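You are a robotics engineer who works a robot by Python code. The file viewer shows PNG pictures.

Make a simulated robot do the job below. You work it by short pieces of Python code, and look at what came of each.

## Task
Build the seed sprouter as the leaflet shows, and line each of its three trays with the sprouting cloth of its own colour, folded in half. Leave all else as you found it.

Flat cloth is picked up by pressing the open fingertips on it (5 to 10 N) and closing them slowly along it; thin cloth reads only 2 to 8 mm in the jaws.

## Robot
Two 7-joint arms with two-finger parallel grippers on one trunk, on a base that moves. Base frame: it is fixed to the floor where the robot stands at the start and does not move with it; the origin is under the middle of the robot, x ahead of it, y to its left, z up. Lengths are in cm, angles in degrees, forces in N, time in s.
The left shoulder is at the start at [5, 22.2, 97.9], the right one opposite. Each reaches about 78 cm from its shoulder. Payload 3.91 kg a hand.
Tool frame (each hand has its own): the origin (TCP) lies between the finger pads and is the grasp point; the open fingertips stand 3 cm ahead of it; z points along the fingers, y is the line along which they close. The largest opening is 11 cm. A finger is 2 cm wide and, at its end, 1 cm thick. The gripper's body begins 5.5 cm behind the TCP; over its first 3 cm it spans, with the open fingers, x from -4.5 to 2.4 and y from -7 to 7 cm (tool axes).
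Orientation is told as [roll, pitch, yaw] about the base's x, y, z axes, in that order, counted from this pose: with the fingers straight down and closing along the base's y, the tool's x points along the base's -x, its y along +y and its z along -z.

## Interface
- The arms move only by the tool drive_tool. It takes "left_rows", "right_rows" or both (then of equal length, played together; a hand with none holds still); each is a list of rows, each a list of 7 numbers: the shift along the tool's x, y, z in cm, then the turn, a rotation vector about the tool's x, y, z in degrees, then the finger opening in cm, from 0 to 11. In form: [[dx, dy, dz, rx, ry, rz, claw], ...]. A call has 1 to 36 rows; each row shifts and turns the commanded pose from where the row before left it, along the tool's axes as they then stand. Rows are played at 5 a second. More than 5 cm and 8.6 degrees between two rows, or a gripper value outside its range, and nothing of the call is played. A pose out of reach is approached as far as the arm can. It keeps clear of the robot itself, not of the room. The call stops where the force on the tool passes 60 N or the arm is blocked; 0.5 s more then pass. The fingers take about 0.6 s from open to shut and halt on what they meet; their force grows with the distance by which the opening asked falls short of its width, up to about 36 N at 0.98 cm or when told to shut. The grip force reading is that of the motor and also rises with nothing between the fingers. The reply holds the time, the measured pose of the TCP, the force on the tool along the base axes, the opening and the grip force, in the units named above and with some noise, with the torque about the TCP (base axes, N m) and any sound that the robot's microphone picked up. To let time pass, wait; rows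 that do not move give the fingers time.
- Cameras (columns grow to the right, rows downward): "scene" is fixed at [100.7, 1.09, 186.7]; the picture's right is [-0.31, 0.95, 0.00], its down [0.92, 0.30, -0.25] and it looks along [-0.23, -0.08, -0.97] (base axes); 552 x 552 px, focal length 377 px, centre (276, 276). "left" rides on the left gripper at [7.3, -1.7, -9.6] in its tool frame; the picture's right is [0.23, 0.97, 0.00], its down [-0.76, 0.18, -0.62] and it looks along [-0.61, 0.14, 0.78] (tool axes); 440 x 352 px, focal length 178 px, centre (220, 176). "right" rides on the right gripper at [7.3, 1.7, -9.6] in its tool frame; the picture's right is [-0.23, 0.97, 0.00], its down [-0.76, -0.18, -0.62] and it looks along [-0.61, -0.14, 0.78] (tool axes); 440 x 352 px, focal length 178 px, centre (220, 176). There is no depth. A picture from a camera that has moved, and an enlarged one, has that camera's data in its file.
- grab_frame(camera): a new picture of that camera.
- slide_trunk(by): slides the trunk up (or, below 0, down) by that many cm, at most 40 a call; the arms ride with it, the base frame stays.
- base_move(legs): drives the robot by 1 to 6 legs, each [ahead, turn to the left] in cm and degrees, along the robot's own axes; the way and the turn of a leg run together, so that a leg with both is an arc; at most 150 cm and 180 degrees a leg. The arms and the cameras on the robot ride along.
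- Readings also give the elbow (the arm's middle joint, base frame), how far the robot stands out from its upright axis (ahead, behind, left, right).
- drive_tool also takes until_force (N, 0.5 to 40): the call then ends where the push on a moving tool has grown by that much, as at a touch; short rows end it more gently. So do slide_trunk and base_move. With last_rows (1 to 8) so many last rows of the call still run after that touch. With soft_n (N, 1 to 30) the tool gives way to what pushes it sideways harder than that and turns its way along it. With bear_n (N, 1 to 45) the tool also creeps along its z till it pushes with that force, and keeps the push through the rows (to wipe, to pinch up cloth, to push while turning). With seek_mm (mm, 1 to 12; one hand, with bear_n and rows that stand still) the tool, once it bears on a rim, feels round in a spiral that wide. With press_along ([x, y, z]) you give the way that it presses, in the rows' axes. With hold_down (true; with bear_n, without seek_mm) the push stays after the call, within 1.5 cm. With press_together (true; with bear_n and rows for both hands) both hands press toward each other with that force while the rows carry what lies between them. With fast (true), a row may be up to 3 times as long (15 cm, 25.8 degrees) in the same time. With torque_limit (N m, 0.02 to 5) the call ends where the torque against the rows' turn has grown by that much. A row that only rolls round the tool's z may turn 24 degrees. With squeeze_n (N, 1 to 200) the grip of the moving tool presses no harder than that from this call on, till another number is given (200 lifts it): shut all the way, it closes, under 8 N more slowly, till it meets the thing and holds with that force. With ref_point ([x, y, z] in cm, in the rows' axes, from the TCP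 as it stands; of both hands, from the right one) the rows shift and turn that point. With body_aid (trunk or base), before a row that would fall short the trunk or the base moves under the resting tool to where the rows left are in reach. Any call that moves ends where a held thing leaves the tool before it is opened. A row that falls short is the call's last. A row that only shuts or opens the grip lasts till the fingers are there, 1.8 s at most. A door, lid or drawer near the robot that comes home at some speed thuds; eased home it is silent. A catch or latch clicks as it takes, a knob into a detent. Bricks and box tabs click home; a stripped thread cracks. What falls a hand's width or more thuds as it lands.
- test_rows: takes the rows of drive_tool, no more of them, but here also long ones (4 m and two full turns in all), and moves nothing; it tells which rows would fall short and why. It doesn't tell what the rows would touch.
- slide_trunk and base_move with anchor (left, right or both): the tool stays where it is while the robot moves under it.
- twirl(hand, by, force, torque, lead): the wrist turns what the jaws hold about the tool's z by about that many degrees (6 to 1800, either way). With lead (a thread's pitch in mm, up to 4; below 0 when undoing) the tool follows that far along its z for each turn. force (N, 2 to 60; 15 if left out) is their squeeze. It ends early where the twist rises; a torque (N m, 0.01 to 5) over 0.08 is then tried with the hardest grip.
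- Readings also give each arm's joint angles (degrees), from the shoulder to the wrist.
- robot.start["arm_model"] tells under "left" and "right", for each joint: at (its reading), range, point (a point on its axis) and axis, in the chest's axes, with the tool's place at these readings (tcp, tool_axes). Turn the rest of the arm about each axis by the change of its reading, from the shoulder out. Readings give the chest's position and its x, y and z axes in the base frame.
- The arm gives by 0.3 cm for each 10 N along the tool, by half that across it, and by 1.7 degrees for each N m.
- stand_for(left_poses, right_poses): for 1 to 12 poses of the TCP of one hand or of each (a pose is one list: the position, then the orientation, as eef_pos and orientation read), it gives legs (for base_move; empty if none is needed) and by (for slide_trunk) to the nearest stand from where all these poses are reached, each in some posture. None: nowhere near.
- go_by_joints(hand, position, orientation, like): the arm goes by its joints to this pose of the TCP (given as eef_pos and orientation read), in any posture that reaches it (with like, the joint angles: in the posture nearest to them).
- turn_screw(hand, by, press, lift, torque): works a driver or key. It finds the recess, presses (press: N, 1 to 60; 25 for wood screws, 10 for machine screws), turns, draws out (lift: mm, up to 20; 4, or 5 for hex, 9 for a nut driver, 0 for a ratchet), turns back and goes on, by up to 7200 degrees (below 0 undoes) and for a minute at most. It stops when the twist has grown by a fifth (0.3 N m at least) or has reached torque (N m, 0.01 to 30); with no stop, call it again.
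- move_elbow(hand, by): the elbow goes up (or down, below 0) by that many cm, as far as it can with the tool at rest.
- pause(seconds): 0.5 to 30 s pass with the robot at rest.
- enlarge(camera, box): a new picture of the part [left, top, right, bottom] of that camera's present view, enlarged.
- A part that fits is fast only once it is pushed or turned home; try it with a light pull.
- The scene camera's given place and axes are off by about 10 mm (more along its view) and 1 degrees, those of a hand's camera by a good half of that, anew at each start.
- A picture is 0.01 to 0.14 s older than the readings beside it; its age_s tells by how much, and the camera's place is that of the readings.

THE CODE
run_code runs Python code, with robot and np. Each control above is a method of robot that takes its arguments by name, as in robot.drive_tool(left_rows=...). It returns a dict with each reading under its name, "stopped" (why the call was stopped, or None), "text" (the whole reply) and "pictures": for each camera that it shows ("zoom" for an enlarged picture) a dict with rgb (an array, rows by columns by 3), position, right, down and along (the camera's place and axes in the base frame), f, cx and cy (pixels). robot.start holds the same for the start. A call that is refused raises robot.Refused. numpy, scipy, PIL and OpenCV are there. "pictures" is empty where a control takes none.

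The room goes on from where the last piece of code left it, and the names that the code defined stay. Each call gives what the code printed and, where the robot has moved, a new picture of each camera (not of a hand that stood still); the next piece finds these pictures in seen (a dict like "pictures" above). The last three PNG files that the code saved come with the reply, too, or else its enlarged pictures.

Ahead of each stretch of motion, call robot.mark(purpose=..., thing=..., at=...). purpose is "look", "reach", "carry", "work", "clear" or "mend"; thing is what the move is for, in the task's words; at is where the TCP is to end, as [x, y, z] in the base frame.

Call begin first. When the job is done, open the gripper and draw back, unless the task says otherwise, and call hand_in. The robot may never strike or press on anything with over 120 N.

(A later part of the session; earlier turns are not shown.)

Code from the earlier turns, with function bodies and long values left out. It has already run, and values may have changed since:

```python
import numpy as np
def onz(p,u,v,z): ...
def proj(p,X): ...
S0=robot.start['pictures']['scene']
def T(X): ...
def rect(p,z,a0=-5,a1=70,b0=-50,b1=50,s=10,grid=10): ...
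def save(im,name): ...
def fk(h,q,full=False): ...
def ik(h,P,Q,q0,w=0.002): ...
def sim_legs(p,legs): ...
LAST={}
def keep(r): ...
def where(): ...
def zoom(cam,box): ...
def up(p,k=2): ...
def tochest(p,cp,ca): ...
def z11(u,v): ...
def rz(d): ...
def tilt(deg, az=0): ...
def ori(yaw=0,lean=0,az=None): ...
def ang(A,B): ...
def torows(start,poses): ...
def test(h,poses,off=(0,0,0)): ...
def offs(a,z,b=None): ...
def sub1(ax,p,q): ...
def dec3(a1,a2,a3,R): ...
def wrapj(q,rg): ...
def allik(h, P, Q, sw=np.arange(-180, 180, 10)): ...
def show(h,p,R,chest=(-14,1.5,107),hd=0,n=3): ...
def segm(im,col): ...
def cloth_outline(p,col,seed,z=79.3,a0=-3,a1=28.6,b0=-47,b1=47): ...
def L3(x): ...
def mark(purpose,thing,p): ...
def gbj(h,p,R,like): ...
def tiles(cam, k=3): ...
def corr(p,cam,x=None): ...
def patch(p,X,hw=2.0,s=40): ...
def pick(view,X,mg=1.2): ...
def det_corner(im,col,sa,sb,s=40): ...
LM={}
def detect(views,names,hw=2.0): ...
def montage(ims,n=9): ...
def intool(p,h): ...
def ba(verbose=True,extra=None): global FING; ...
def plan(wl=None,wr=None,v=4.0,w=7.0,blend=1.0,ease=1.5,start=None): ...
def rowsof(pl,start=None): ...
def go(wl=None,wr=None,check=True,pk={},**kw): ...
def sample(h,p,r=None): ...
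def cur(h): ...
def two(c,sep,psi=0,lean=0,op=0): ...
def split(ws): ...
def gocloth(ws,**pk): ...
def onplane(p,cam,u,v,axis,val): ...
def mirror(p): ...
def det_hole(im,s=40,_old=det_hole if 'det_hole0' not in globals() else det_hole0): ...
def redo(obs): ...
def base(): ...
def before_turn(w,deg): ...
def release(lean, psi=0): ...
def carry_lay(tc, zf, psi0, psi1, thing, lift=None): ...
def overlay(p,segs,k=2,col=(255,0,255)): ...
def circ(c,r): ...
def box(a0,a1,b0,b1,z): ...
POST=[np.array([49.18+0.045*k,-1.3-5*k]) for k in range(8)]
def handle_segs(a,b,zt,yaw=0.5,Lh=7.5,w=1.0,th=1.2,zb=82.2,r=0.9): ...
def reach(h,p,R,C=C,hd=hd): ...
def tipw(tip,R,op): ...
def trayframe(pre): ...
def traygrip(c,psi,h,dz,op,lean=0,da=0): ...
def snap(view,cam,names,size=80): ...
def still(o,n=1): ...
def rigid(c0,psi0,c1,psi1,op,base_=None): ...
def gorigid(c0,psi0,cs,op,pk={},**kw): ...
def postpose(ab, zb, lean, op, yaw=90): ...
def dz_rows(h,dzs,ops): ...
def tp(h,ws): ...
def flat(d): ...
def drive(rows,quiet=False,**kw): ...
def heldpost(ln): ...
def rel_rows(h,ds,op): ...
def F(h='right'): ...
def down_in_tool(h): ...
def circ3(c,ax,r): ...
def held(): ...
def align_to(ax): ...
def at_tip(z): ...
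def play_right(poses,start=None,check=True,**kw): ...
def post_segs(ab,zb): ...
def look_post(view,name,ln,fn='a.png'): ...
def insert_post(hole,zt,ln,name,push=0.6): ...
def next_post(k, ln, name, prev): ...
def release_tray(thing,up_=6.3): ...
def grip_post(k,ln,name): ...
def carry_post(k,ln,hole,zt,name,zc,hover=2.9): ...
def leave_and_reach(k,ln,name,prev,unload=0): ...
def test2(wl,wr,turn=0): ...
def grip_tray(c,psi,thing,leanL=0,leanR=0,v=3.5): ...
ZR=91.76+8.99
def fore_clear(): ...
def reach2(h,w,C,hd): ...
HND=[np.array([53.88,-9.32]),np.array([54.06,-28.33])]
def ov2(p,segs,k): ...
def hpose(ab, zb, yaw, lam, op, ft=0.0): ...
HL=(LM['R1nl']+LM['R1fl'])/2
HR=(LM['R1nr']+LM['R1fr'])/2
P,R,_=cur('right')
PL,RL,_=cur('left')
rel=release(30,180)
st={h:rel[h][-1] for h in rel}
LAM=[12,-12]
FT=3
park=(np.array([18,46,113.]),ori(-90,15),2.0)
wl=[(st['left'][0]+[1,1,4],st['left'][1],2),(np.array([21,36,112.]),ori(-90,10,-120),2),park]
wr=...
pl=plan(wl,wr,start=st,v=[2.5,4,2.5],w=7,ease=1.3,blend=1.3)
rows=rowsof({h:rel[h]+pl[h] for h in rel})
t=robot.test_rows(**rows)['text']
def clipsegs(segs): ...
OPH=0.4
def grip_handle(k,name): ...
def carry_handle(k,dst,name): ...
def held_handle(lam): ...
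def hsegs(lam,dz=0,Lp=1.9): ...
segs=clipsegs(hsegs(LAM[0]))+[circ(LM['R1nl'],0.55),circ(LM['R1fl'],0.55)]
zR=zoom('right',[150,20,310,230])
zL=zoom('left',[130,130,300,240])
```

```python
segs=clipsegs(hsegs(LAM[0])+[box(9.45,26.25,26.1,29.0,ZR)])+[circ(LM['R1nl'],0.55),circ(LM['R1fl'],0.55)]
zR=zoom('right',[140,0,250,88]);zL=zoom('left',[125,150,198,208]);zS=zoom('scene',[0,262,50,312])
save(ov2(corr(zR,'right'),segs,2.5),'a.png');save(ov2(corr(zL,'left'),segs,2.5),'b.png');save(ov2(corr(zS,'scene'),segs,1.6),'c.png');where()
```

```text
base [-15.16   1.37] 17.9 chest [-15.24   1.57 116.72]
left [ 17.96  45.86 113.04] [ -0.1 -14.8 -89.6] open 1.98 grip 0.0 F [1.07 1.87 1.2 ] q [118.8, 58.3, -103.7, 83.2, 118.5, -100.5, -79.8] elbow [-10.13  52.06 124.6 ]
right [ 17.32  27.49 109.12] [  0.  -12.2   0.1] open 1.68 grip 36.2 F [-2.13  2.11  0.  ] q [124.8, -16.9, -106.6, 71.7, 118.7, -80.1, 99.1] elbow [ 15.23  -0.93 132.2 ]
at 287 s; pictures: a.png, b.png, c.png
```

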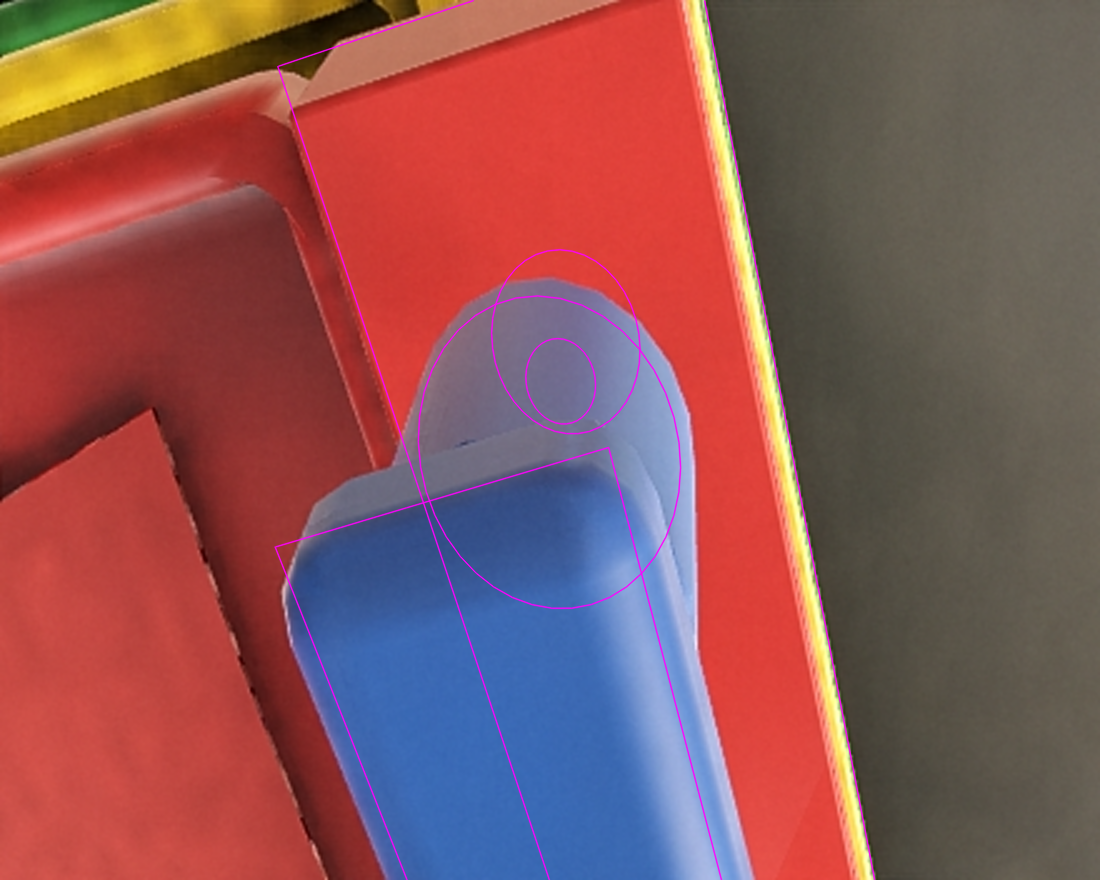

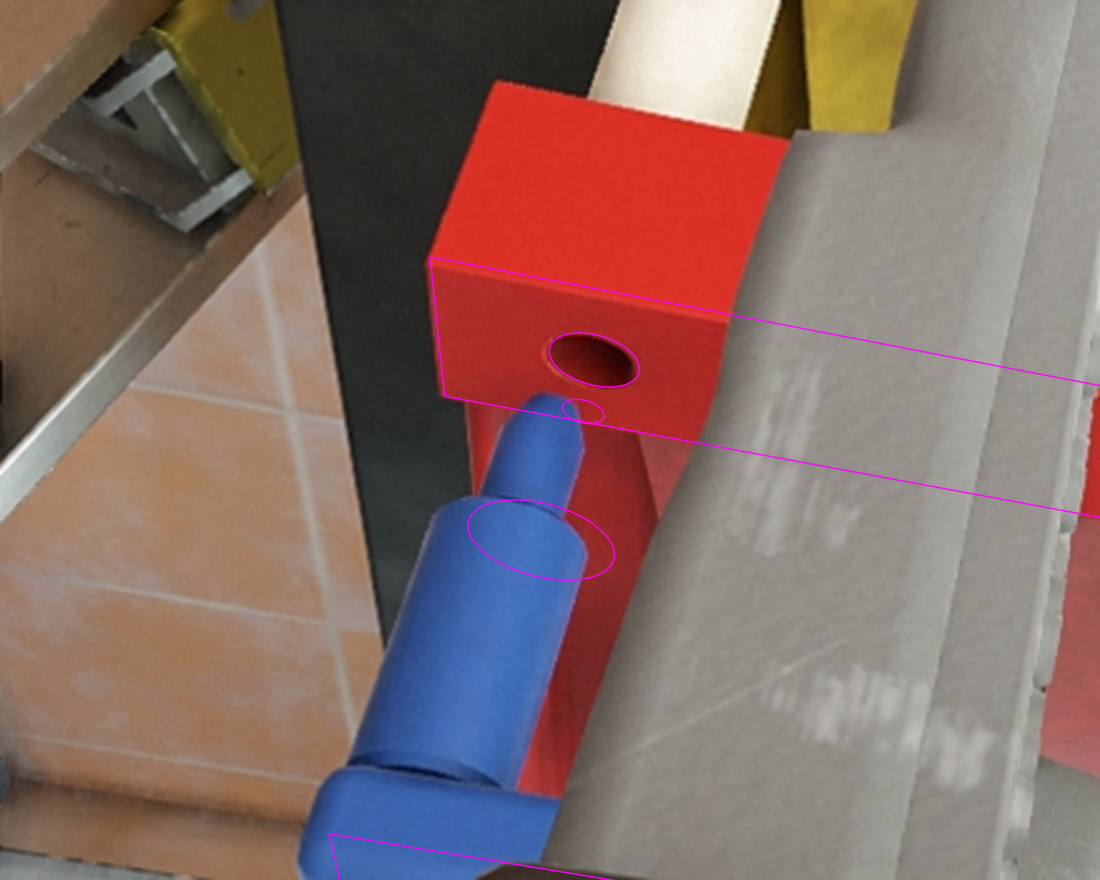

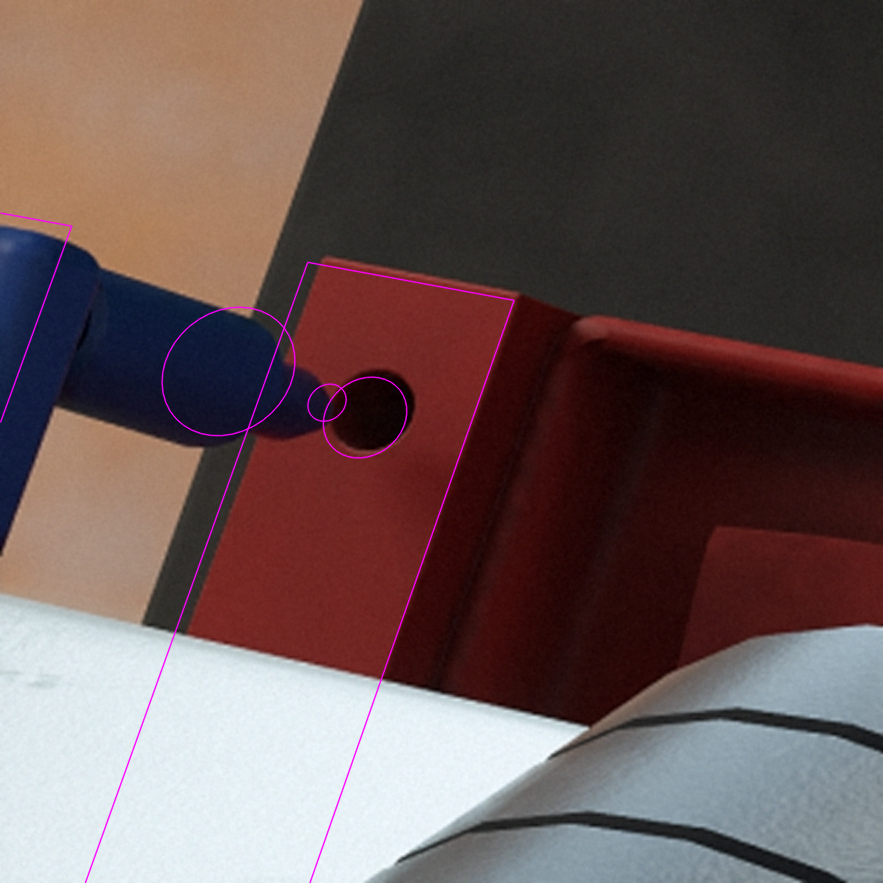

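```python
def insert_handle(d,name,lam):
    G,Q=held_handle(lam);drop=G[2]-3.78-ZR;P0=cur('right')[0]
    mark('work',name,P0+[d[0],d[1],-drop])
    zs=[0.1,0.35]+list(np.linspace(0.7,drop-0.1,6))+[drop+0.2,drop+0.45,drop+0.45]
    r=drive({'right_rows':rel_rows('right',[(d[0]*min(1,(i+1)/1.5),d[1],-z) for i,z in enumerate(zs)],OPH)},until_force=15,quiet=True)
    G,Q=held_handle(lam);print('seat',G-[0,0,3.78+ZR],F(),r['stopped']);return G[2]-3.78-ZR
e=insert_handle((0.32,-0.06),'handle 1',LAM[0])
segs=[circ(LM['R1nl'],0.9),circ(LM['R1fl'],0.9)]
zL=zoom('left',[125,150,198,208]);zS=zoom('scene',[0,262,50,312]);save(np.hstack([ov2(corr(zL,'left'),segs,1.57)[:552],ov2(corr(zS,'scene'),segs,1)]),'a.png')
```

```text
seat [18.15 27.4   0.08] [-1.24  1.28 11.1 ] None
at 289 s; pictures: scene, right, a.png
```

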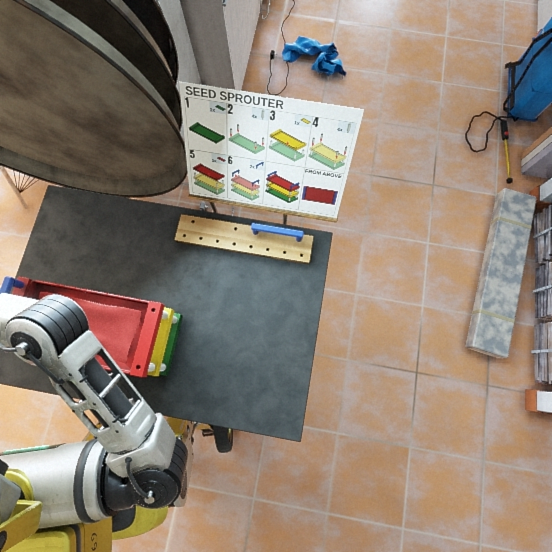

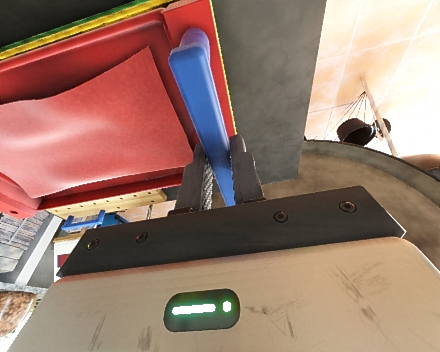

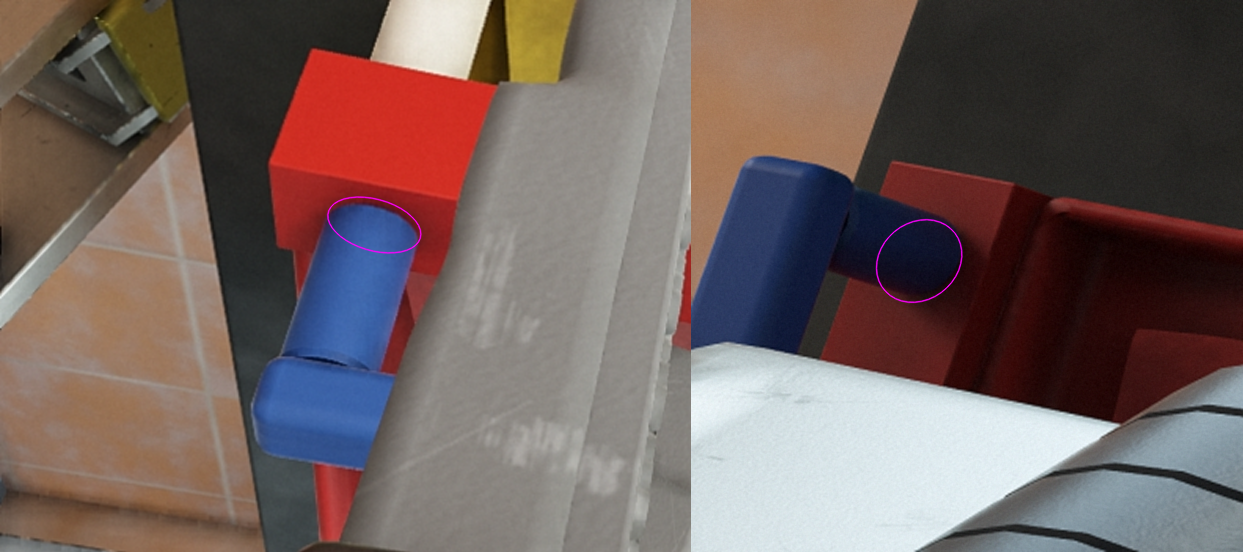

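```python
mark('work','handle 1',cur('right')[0])
r=drive({'right_rows':rel_rows('right',[(0,0,-z) for z in(0.35,0.7,0.9,0.9,0.9)],OPH)},quiet=True);G,Q=held_handle(LAM[0]);print(G-[0,0,3.78+ZR],F())
zL1=zoom('left',[125,150,198,208])
r=drive({'right_rows':rel_rows('right',[(0,0,z) for z in(0.6,1.2,1.6,1.85,1.85,1.85)],OPH)},quiet=True);G,Q=held_handle(LAM[0]);print(G-[0,0,3.78+ZR],F(),r.get('right_mean force'))
zL=zoom('left',[125,150,198,208]);segs=clipsegs([box(9.45,26.25,26.1,29.0,ZR)])+[circ(LM['R1nl'],0.9)]
save(np.hstack([ov2(corr(zL1,'left'),segs,2),ov2(corr(zL,'left'),segs,2)]),'a.png')
```

```text
[18.16 27.47  0.04] [-1.94 -0.14 29.7 ]
[18.13 27.49  0.54] [-2.17  1.82 -1.1 ] [2.43, -1.4, -1.25]
at 292 s; pictures: scene, right, a.png
```

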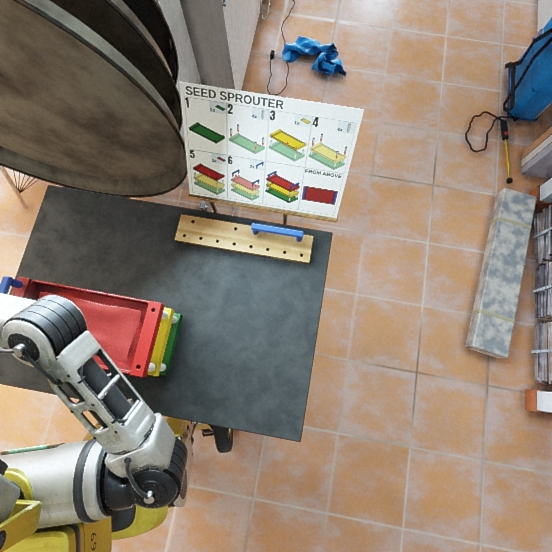

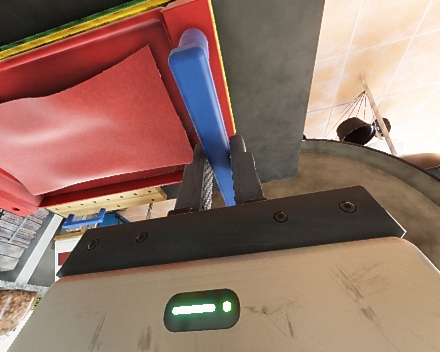

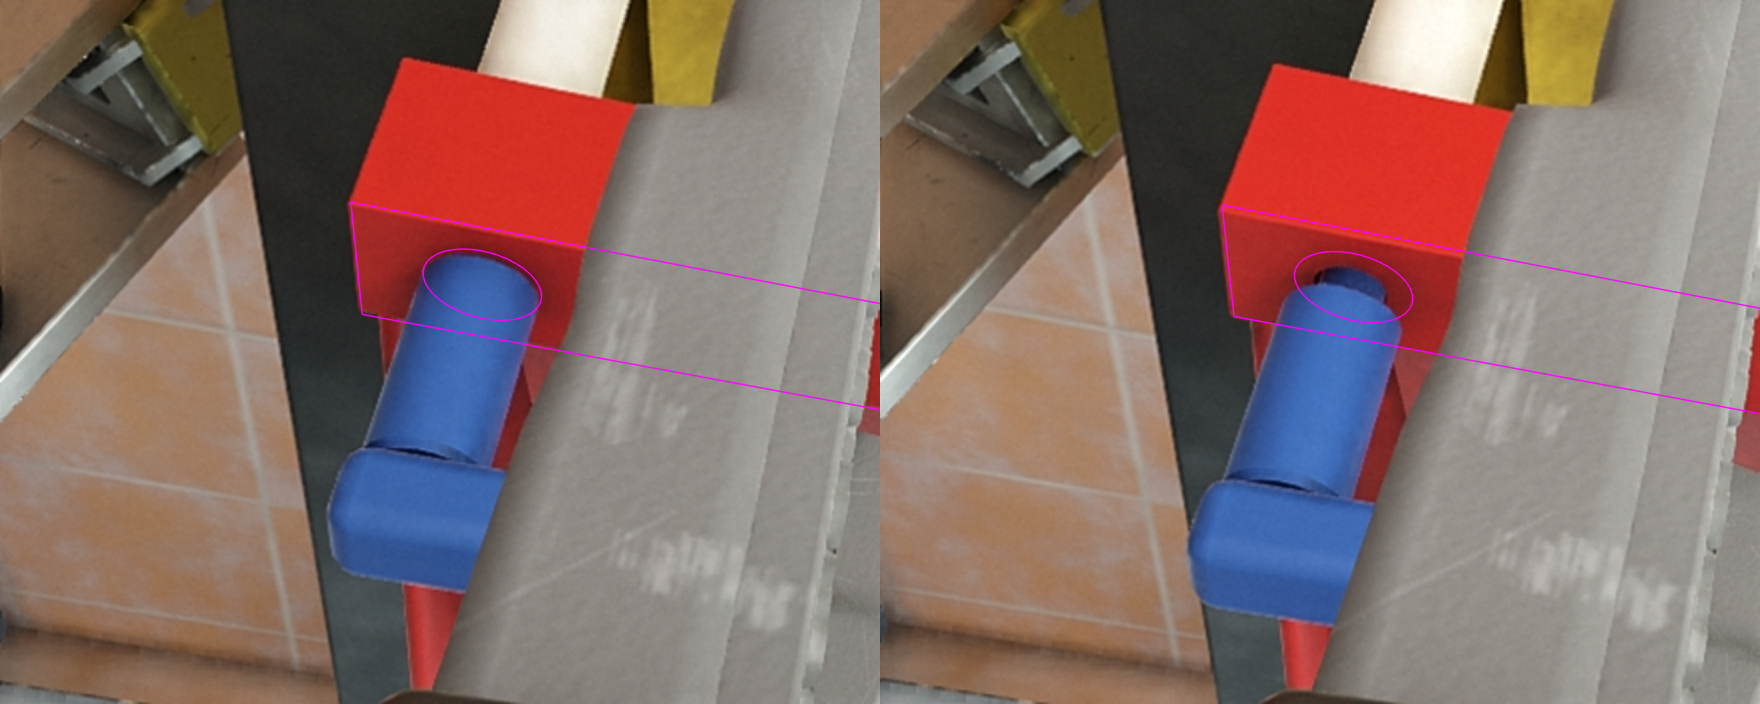

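```python
mark('work','handle 1',cur('right')[0]-[0,0,0.5])
r=drive({'right_rows':rel_rows('right',[(0,0,-z) for z in(0.3,0.6,0.8,0.8)],OPH)},quiet=True);G,Q=held_handle(LAM[0]);print(G-[0,0,3.78+ZR],F())
P,R,_=cur('right');sag=max(0,F()[2]+1.0)*0.045
pre=[(P-[0,0,0.05],R,OPH),(P,R,2.4),(P,R,3.0)]
HND[1]=HND[1]+[0.03,0.0]
ws=[(P+[0,0,3.6],R,3),(P+[3,-5,4.5],ori(8,10),3),(np.array([42,-16,108.]),ori(70,-6),3),hpose(HND[1]-[2,0],93,90.5,LAM[1],3,FT),hpose(HND[1]-[0.15,0],87,90.5,LAM[1],3,FT)]
pl=plan(None,ws,start={'right':(P,R,3)},v=[2,3,4,4,2.4],w=7.5,blend=1.0)
rows=torows((P-[0,0,sag],R),pre+pl['right']);t=robot.test_rows(right_rows=rows)['text'];print(t,len(rows));assert 'every row' in t
mark('reach','handle 2',hpose(HND[1],81.97,90.5,LAM[1],3,FT)[0]);r=drive({'right_rows':rows});where();print(cur('right')[0]-ws[-1][0])
segs=handle_segs(HND[1][0],HND[1][1],86.4,w=0.85,r=0.9,zb=81.97,th=1.3)+[circ((*POST[k],81.97),0.55) for k in(4,5,6,7)]
save(ov2(corr(zoom('right',[110,20,350,230]),'right'),clipsegs(segs),2.2),'a.png')
zL=zoom('left',[125,150,198,208]);zS=zoom('scene',[0,262,50,312]);segs=[circ(LM['R1nl'],0.9),circ(LM['R1fl'],0.9)];save(np.hstack([ov2(corr(zL,'left'),segs,1.57)[:552],ov2(corr(zS,'scene'),segs,1)]),'b.png')
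```

```text
[18.15 27.46  0.07] [-2.67  1.88  6.1 ]
every row is in reach 27
t 299.0 stopped None []
base [-15.16   1.37] 17.9 chest [-15.26   1.57 116.79]
left [ 17.95  45.85 113.04] [ -0.1 -14.8 -89.6] open 1.98 grip 0.0 F [ 1.12  0.05 -0.4 ] q [118.7, 58.3, -103.7, 83.3, 118.5, -100.4, -79.8] elbow [-10.11  52.16 124.7 ]
right [ 53.69 -27.97  92.94] [-2.8 12.3 89.7] open 2.98 grip 0.0 F [-1.46  0.4  -0.3 ] q [91.6, 39.8, -113.4, 35.2, 96.3, -78.3, -76.4] elbow [ 24.57 -27.46 116.7 ]
[-0.01 -0.05  0.25]
at 299 s; pictures: scene, right, a.png, b.png
```

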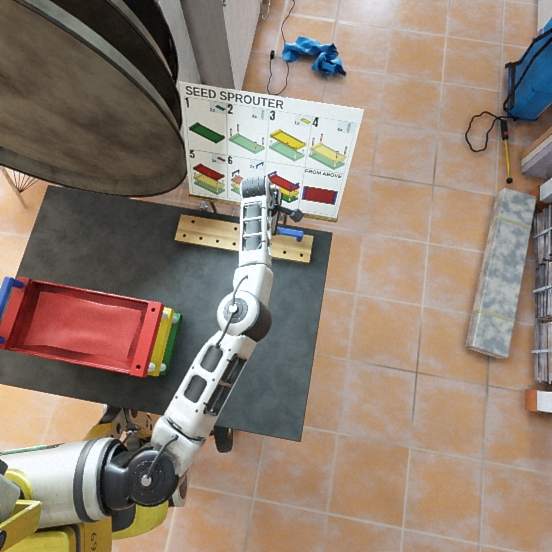

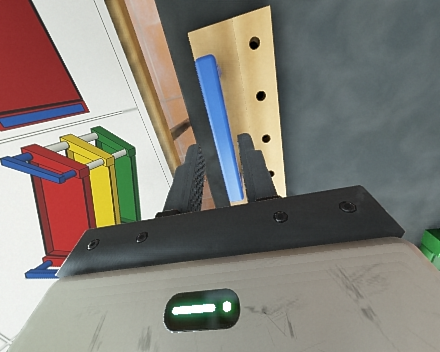

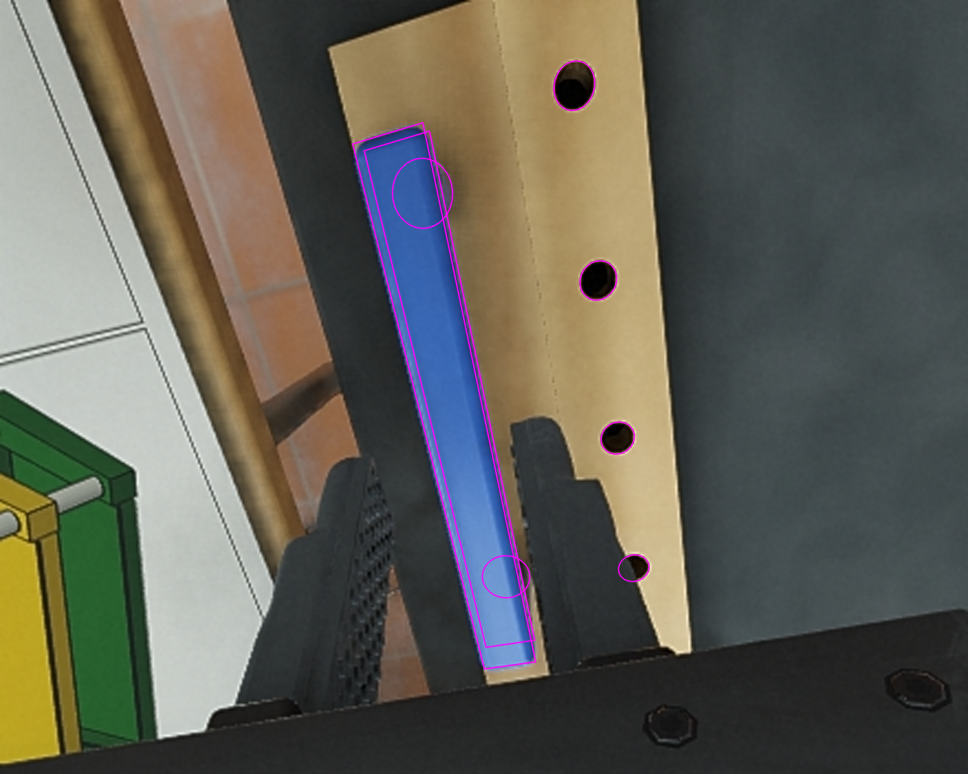

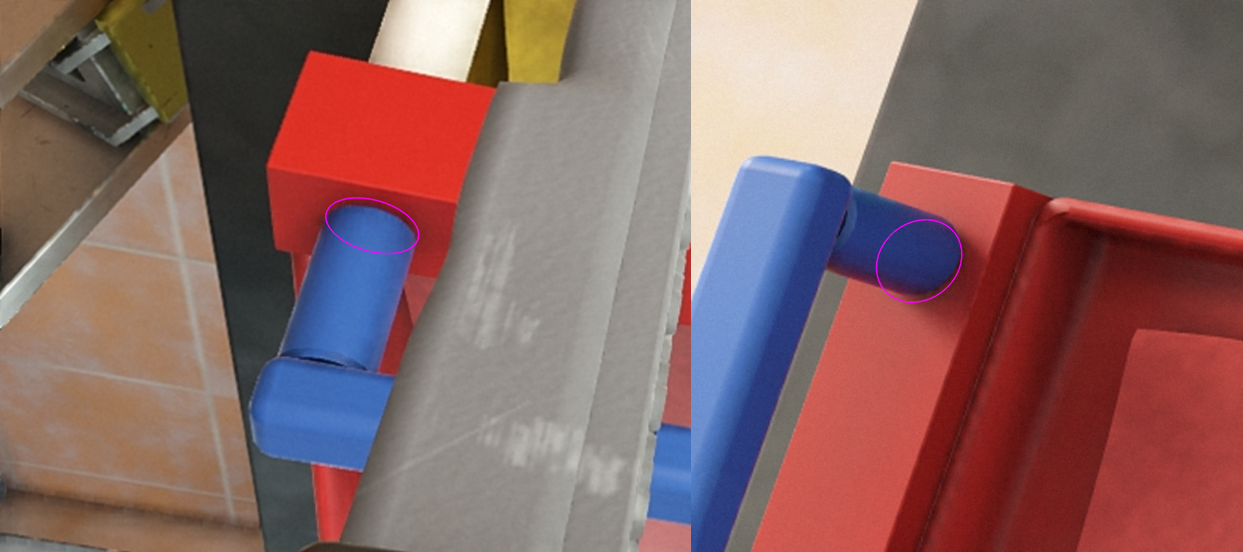

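```python
grip_handle(1,'handle 2')
carry_handle(1,HR,'handle 2');where()
segs=clipsegs(hsegs(LAM[1])+[box(HR[0]-8.4,HR[0]+8.4,HR[1]-1.45,HR[1]+1.45,ZR)])+[circ(LM['R1nr'],0.55),circ(LM['R1fr'],0.55)]
zR=zoom('right',[130,10,300,200]);zS=zoom('scene',[115,285,205,385])
save(ov2(corr(zR,'right'),segs,2.5),'a.png');save(ov2(corr(zS,'scene'),segs,2),'b.png')
```

```text
grip 1.72 36.1 [-0.04  0.   -0.03] 0.34738380426468957 [-1.14 -1.66 -0.1 ]
hover [ 0.03  0.07 -0.07] 0.34989060482120293 1.72 [-1.56  0.42  0.7 ] None
base [-15.16   1.37] 17.9 chest [-15.25   1.57 116.76]
left [ 17.96  45.85 113.04] [ -0.1 -14.8 -89.6] open 1.98 grip 0.0 F [ 1.47 -0.31  0.3 ] q [118.7, 58.3, -103.7, 83.3, 118.5, -100.4, -79.8] elbow [-10.13  52.06 124.7 ]
right [ 18.25  -4.57 109.18] [-0.3 11.9  0.1] open 1.72 grip 36.6 F [-1.56  0.42  0.7 ] q [129.9, 48.6, -111.7, 123.6, 128.4, -85.5, 85.3] elbow [ 18.66 -33.   129.7 ]
at 307 s; pictures: scene, right, a.png, b.png
```

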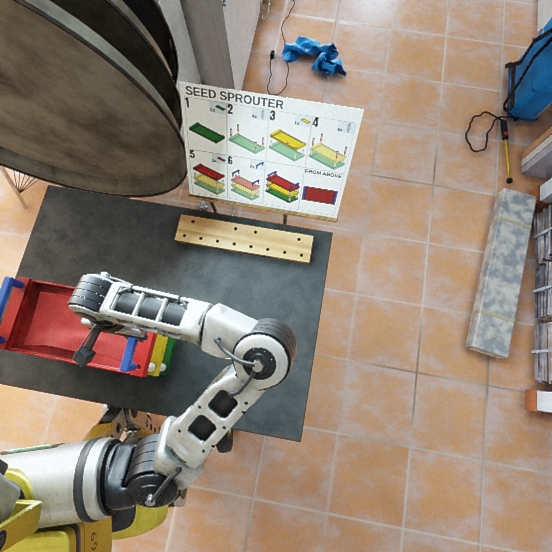

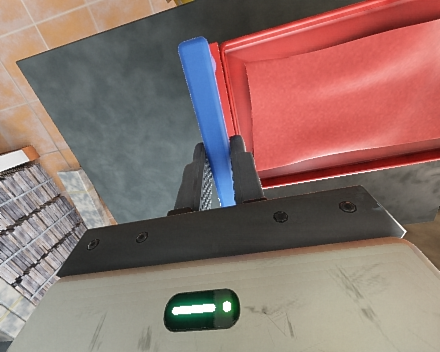

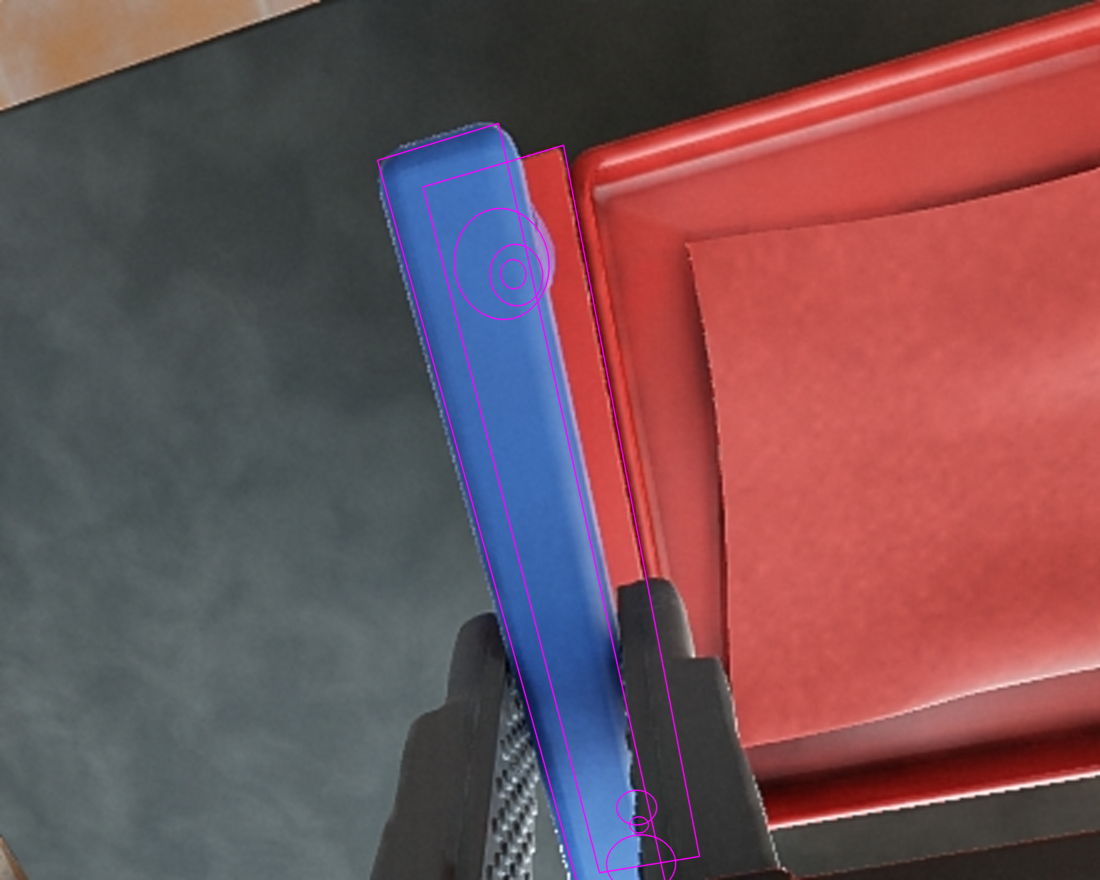

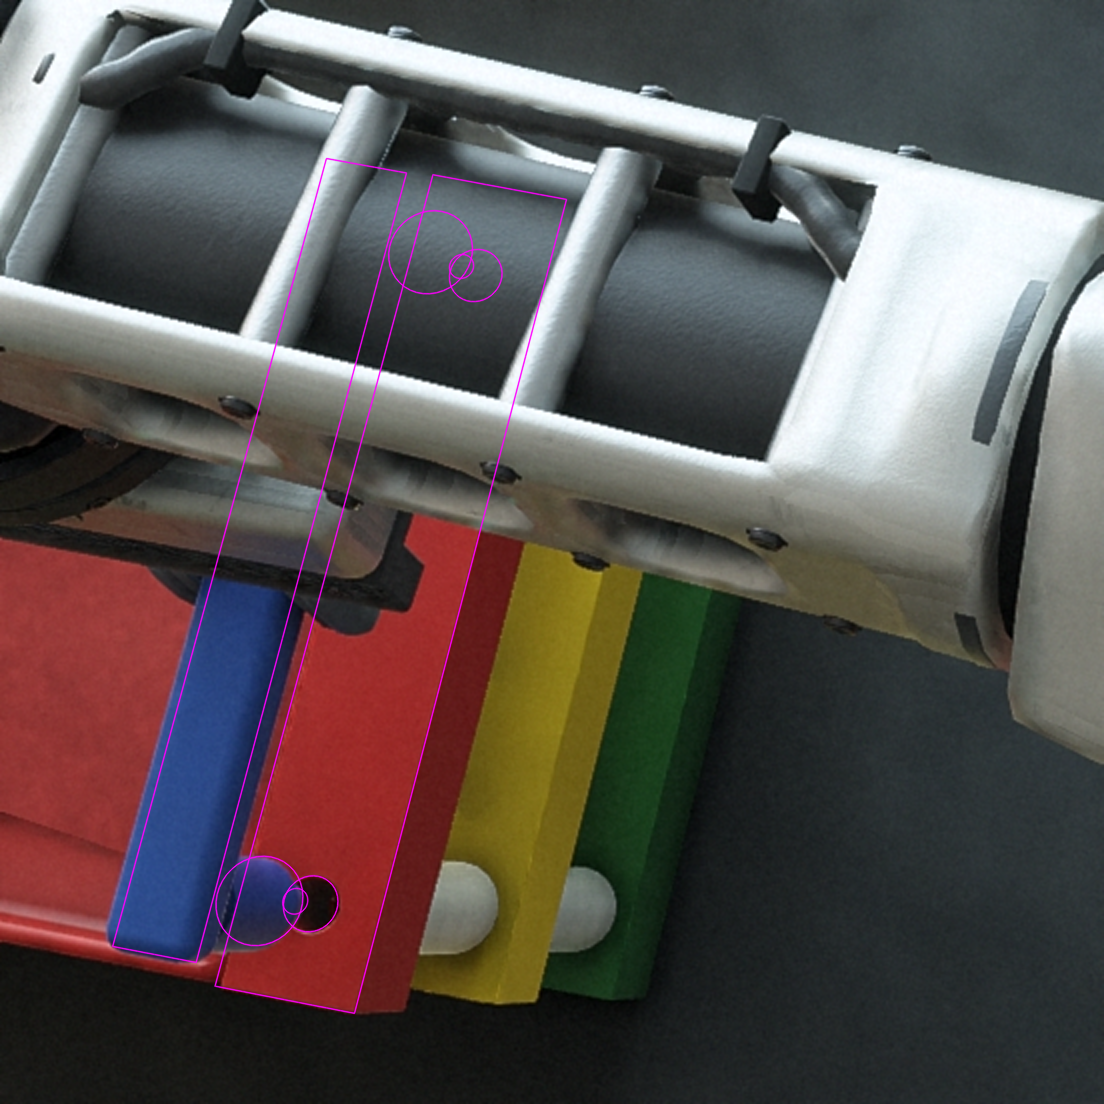

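```python
e=insert_handle((0.04,-0.08),'handle 2',LAM[1])
assert abs(e)<0.25
P,R,_=cur('right');sag=max(0,F()[2]+1.0)*0.04
pre=[(P-[0,0,0.05],R,OPH),(P,R,2.4),(P,R,3.0)]
ws=[(P+[0,0,4],R,3.3),(P+[0,-4,5.5],ori(6,-10),4.5),(np.array([18,-24,112.]),ori(45,8,90),8)]
pl=plan(None,ws,start={'right':(P,R,3)},v=[2,3,3.5],w=7,blend=1.0)
rows=torows((P-[0,0,sag],R),pre+pl['right']);t=robot.test_rows(right_rows=rows)['text'];assert 'every row' in t,t
mark('clear','handle 2',ws[-1][0]);r=drive({'right_rows':rows});where()
zS=zoom('scene',[0,255,200,400]);save(up(zS,2),'a.png')
save(up(zoom('left',[135,90,285,230]),2.5),'b.png')
save(up(zoom('right',[220,30,440,220]),2.5),'c.png')
```

```text
seat [18.01 -4.64  0.  ] [-0.74  0.51 11.3 ] None
t 312.8 stopped None []
base [-15.16   1.37] 17.9 chest [-15.25   1.58 116.83]
left [ 17.95  45.86 113.03] [ -0.1 -14.8 -89.6] open 1.98 grip 0.0 F [ 1.27 -0.28  0.8 ] q [118.7, 58.4, -103.7, 83.3, 118.5, -100.3, -79.8] elbow [-10.11  52.16 124.7 ]
right [ 17.82 -24.05 111.95] [ 5.8 -5.6 44.5] open 8.03 grip 0.0 F [-2.9   0.91  1.1 ] q [140.8, 98.0, -101.9, 132.9, 118.4, -114.9, 17.8] elbow [  4.44 -46.68 114.9 ]
at 313 s; pictures: scene, right, a.png, b.png, c.png
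```

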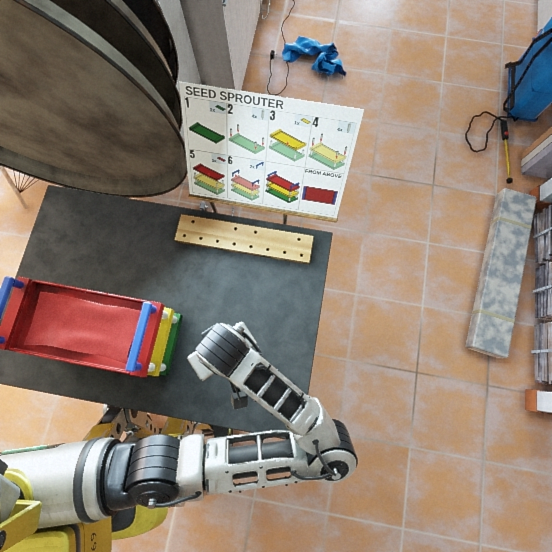

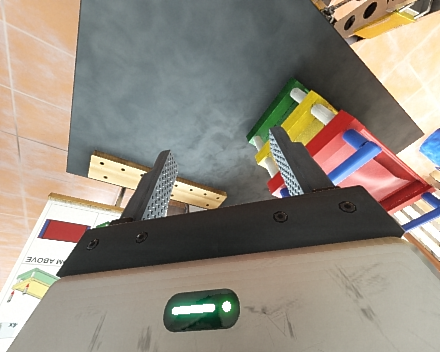

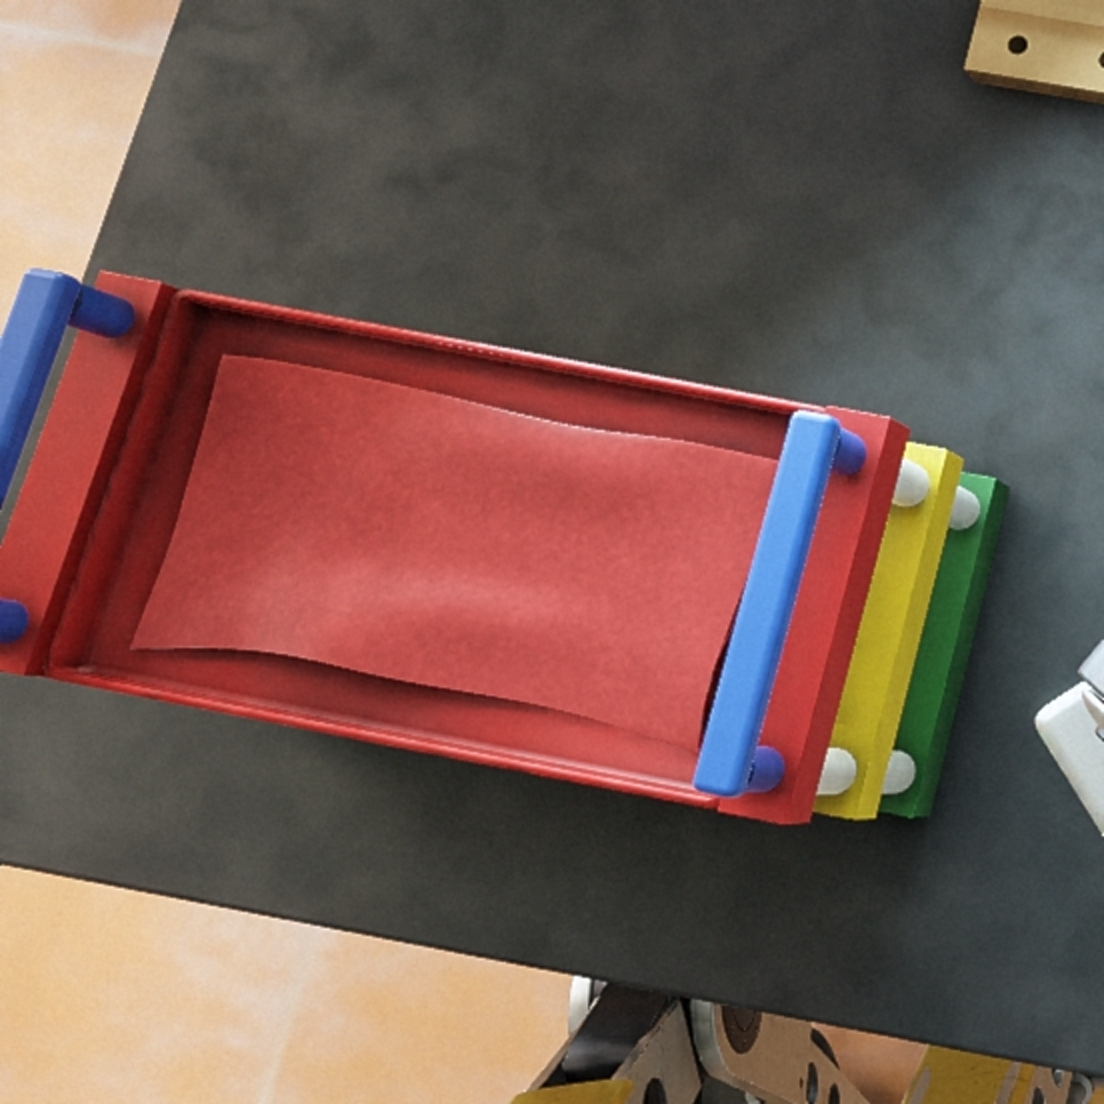

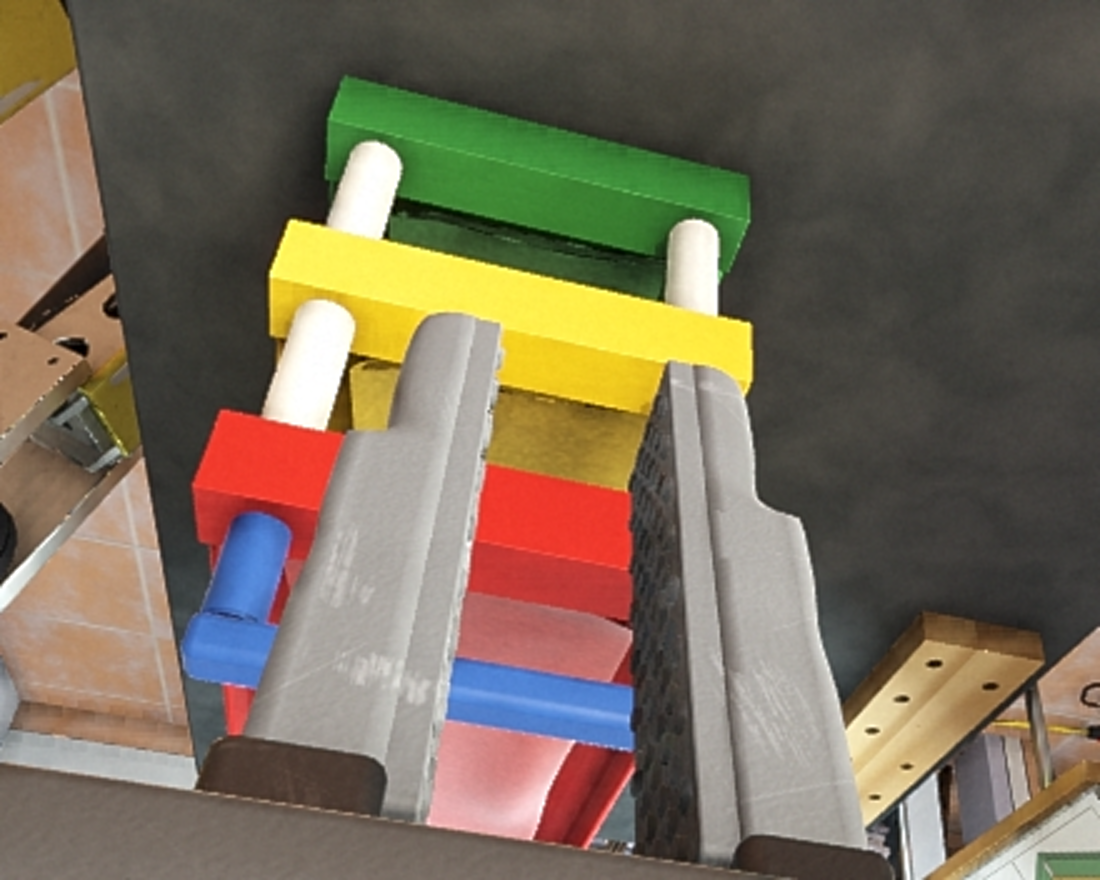

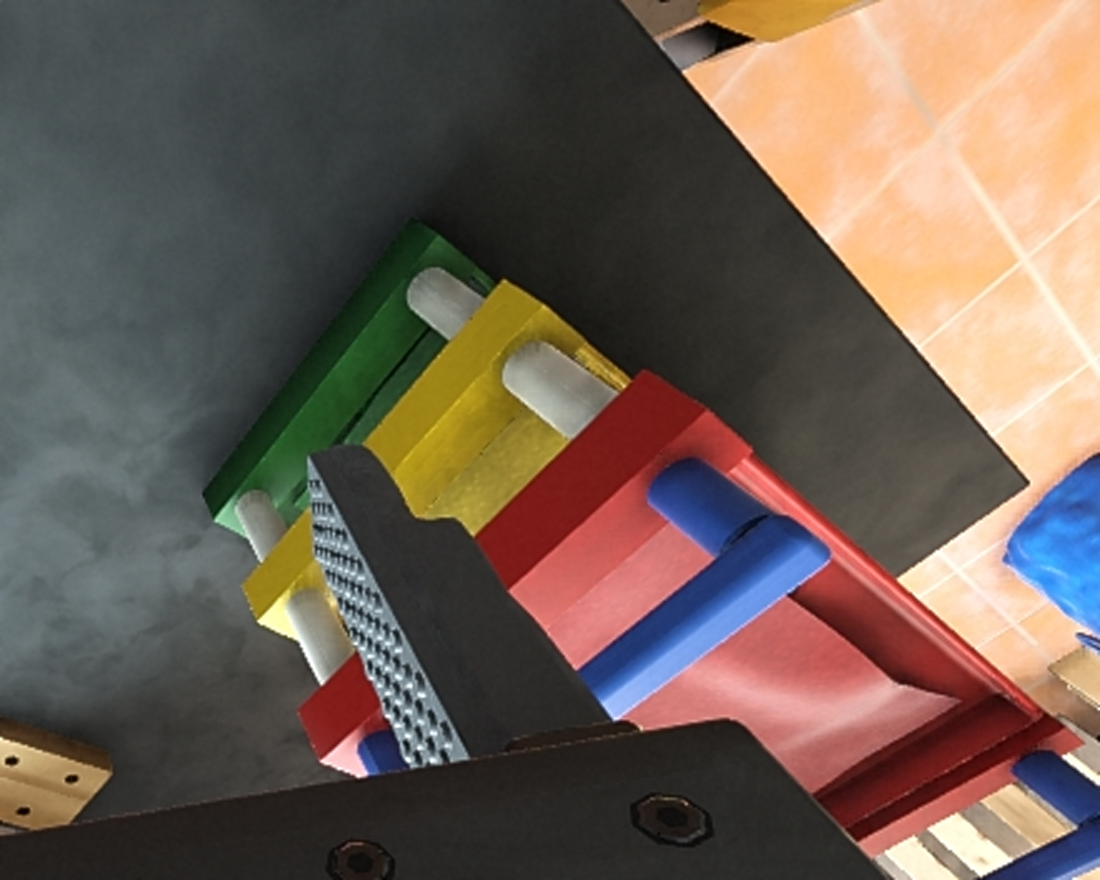

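```python
zRr=zoom('right',[220,30,440,220]);cS=corr(zS,'scene');cR=corr(zRr,'right')
edge=np.array([(135,648),(200,649),(260,652),(330,665),(420,682),(500,697),(600,717),(690,748)])/2
for u,v in[(960,700),(925,690),(895,681),(870,660),(850,640),(820,616),(790,595)]:
    best=None
    for z in np.arange(97.5,101,0.05):
        X=onz(cR,u/2.5,v/2.5,z);p=proj(cS,X);e=abs(np.interp(p[0],edge[:,0],edge[:,1])-p[1])
        if best is None or e<best[0]: best=(e,T(X))
    print((u,v),best[1],round(best[0],1))
Sn=robot.grab_frame(camera='scene')['pictures']['scene']
save(np.hstack([S0['rgb'],Sn['rgb']]),'a.png')
save(up(zoom('right',[330,140,440,228]),2.2),'b.png')
```

```text
(960, 700) [11.26 23.67 98.5 ] 0.0
(925, 690) [11.81 20.28 98.8 ] 0.0
(895, 681) [ 12.2   15.09 100.2 ] 0.0
(870, 660) [12.16 14.24 99.3 ] 0.0
(850, 640) [12.05 15.34 97.5 ] 0.1
(820, 616) [12.02 12.3  97.5 ] 0.7
(790, 595) [12.07  9.66 97.5 ] 0.3
at 313 s; pictures: a.png, b.png
```

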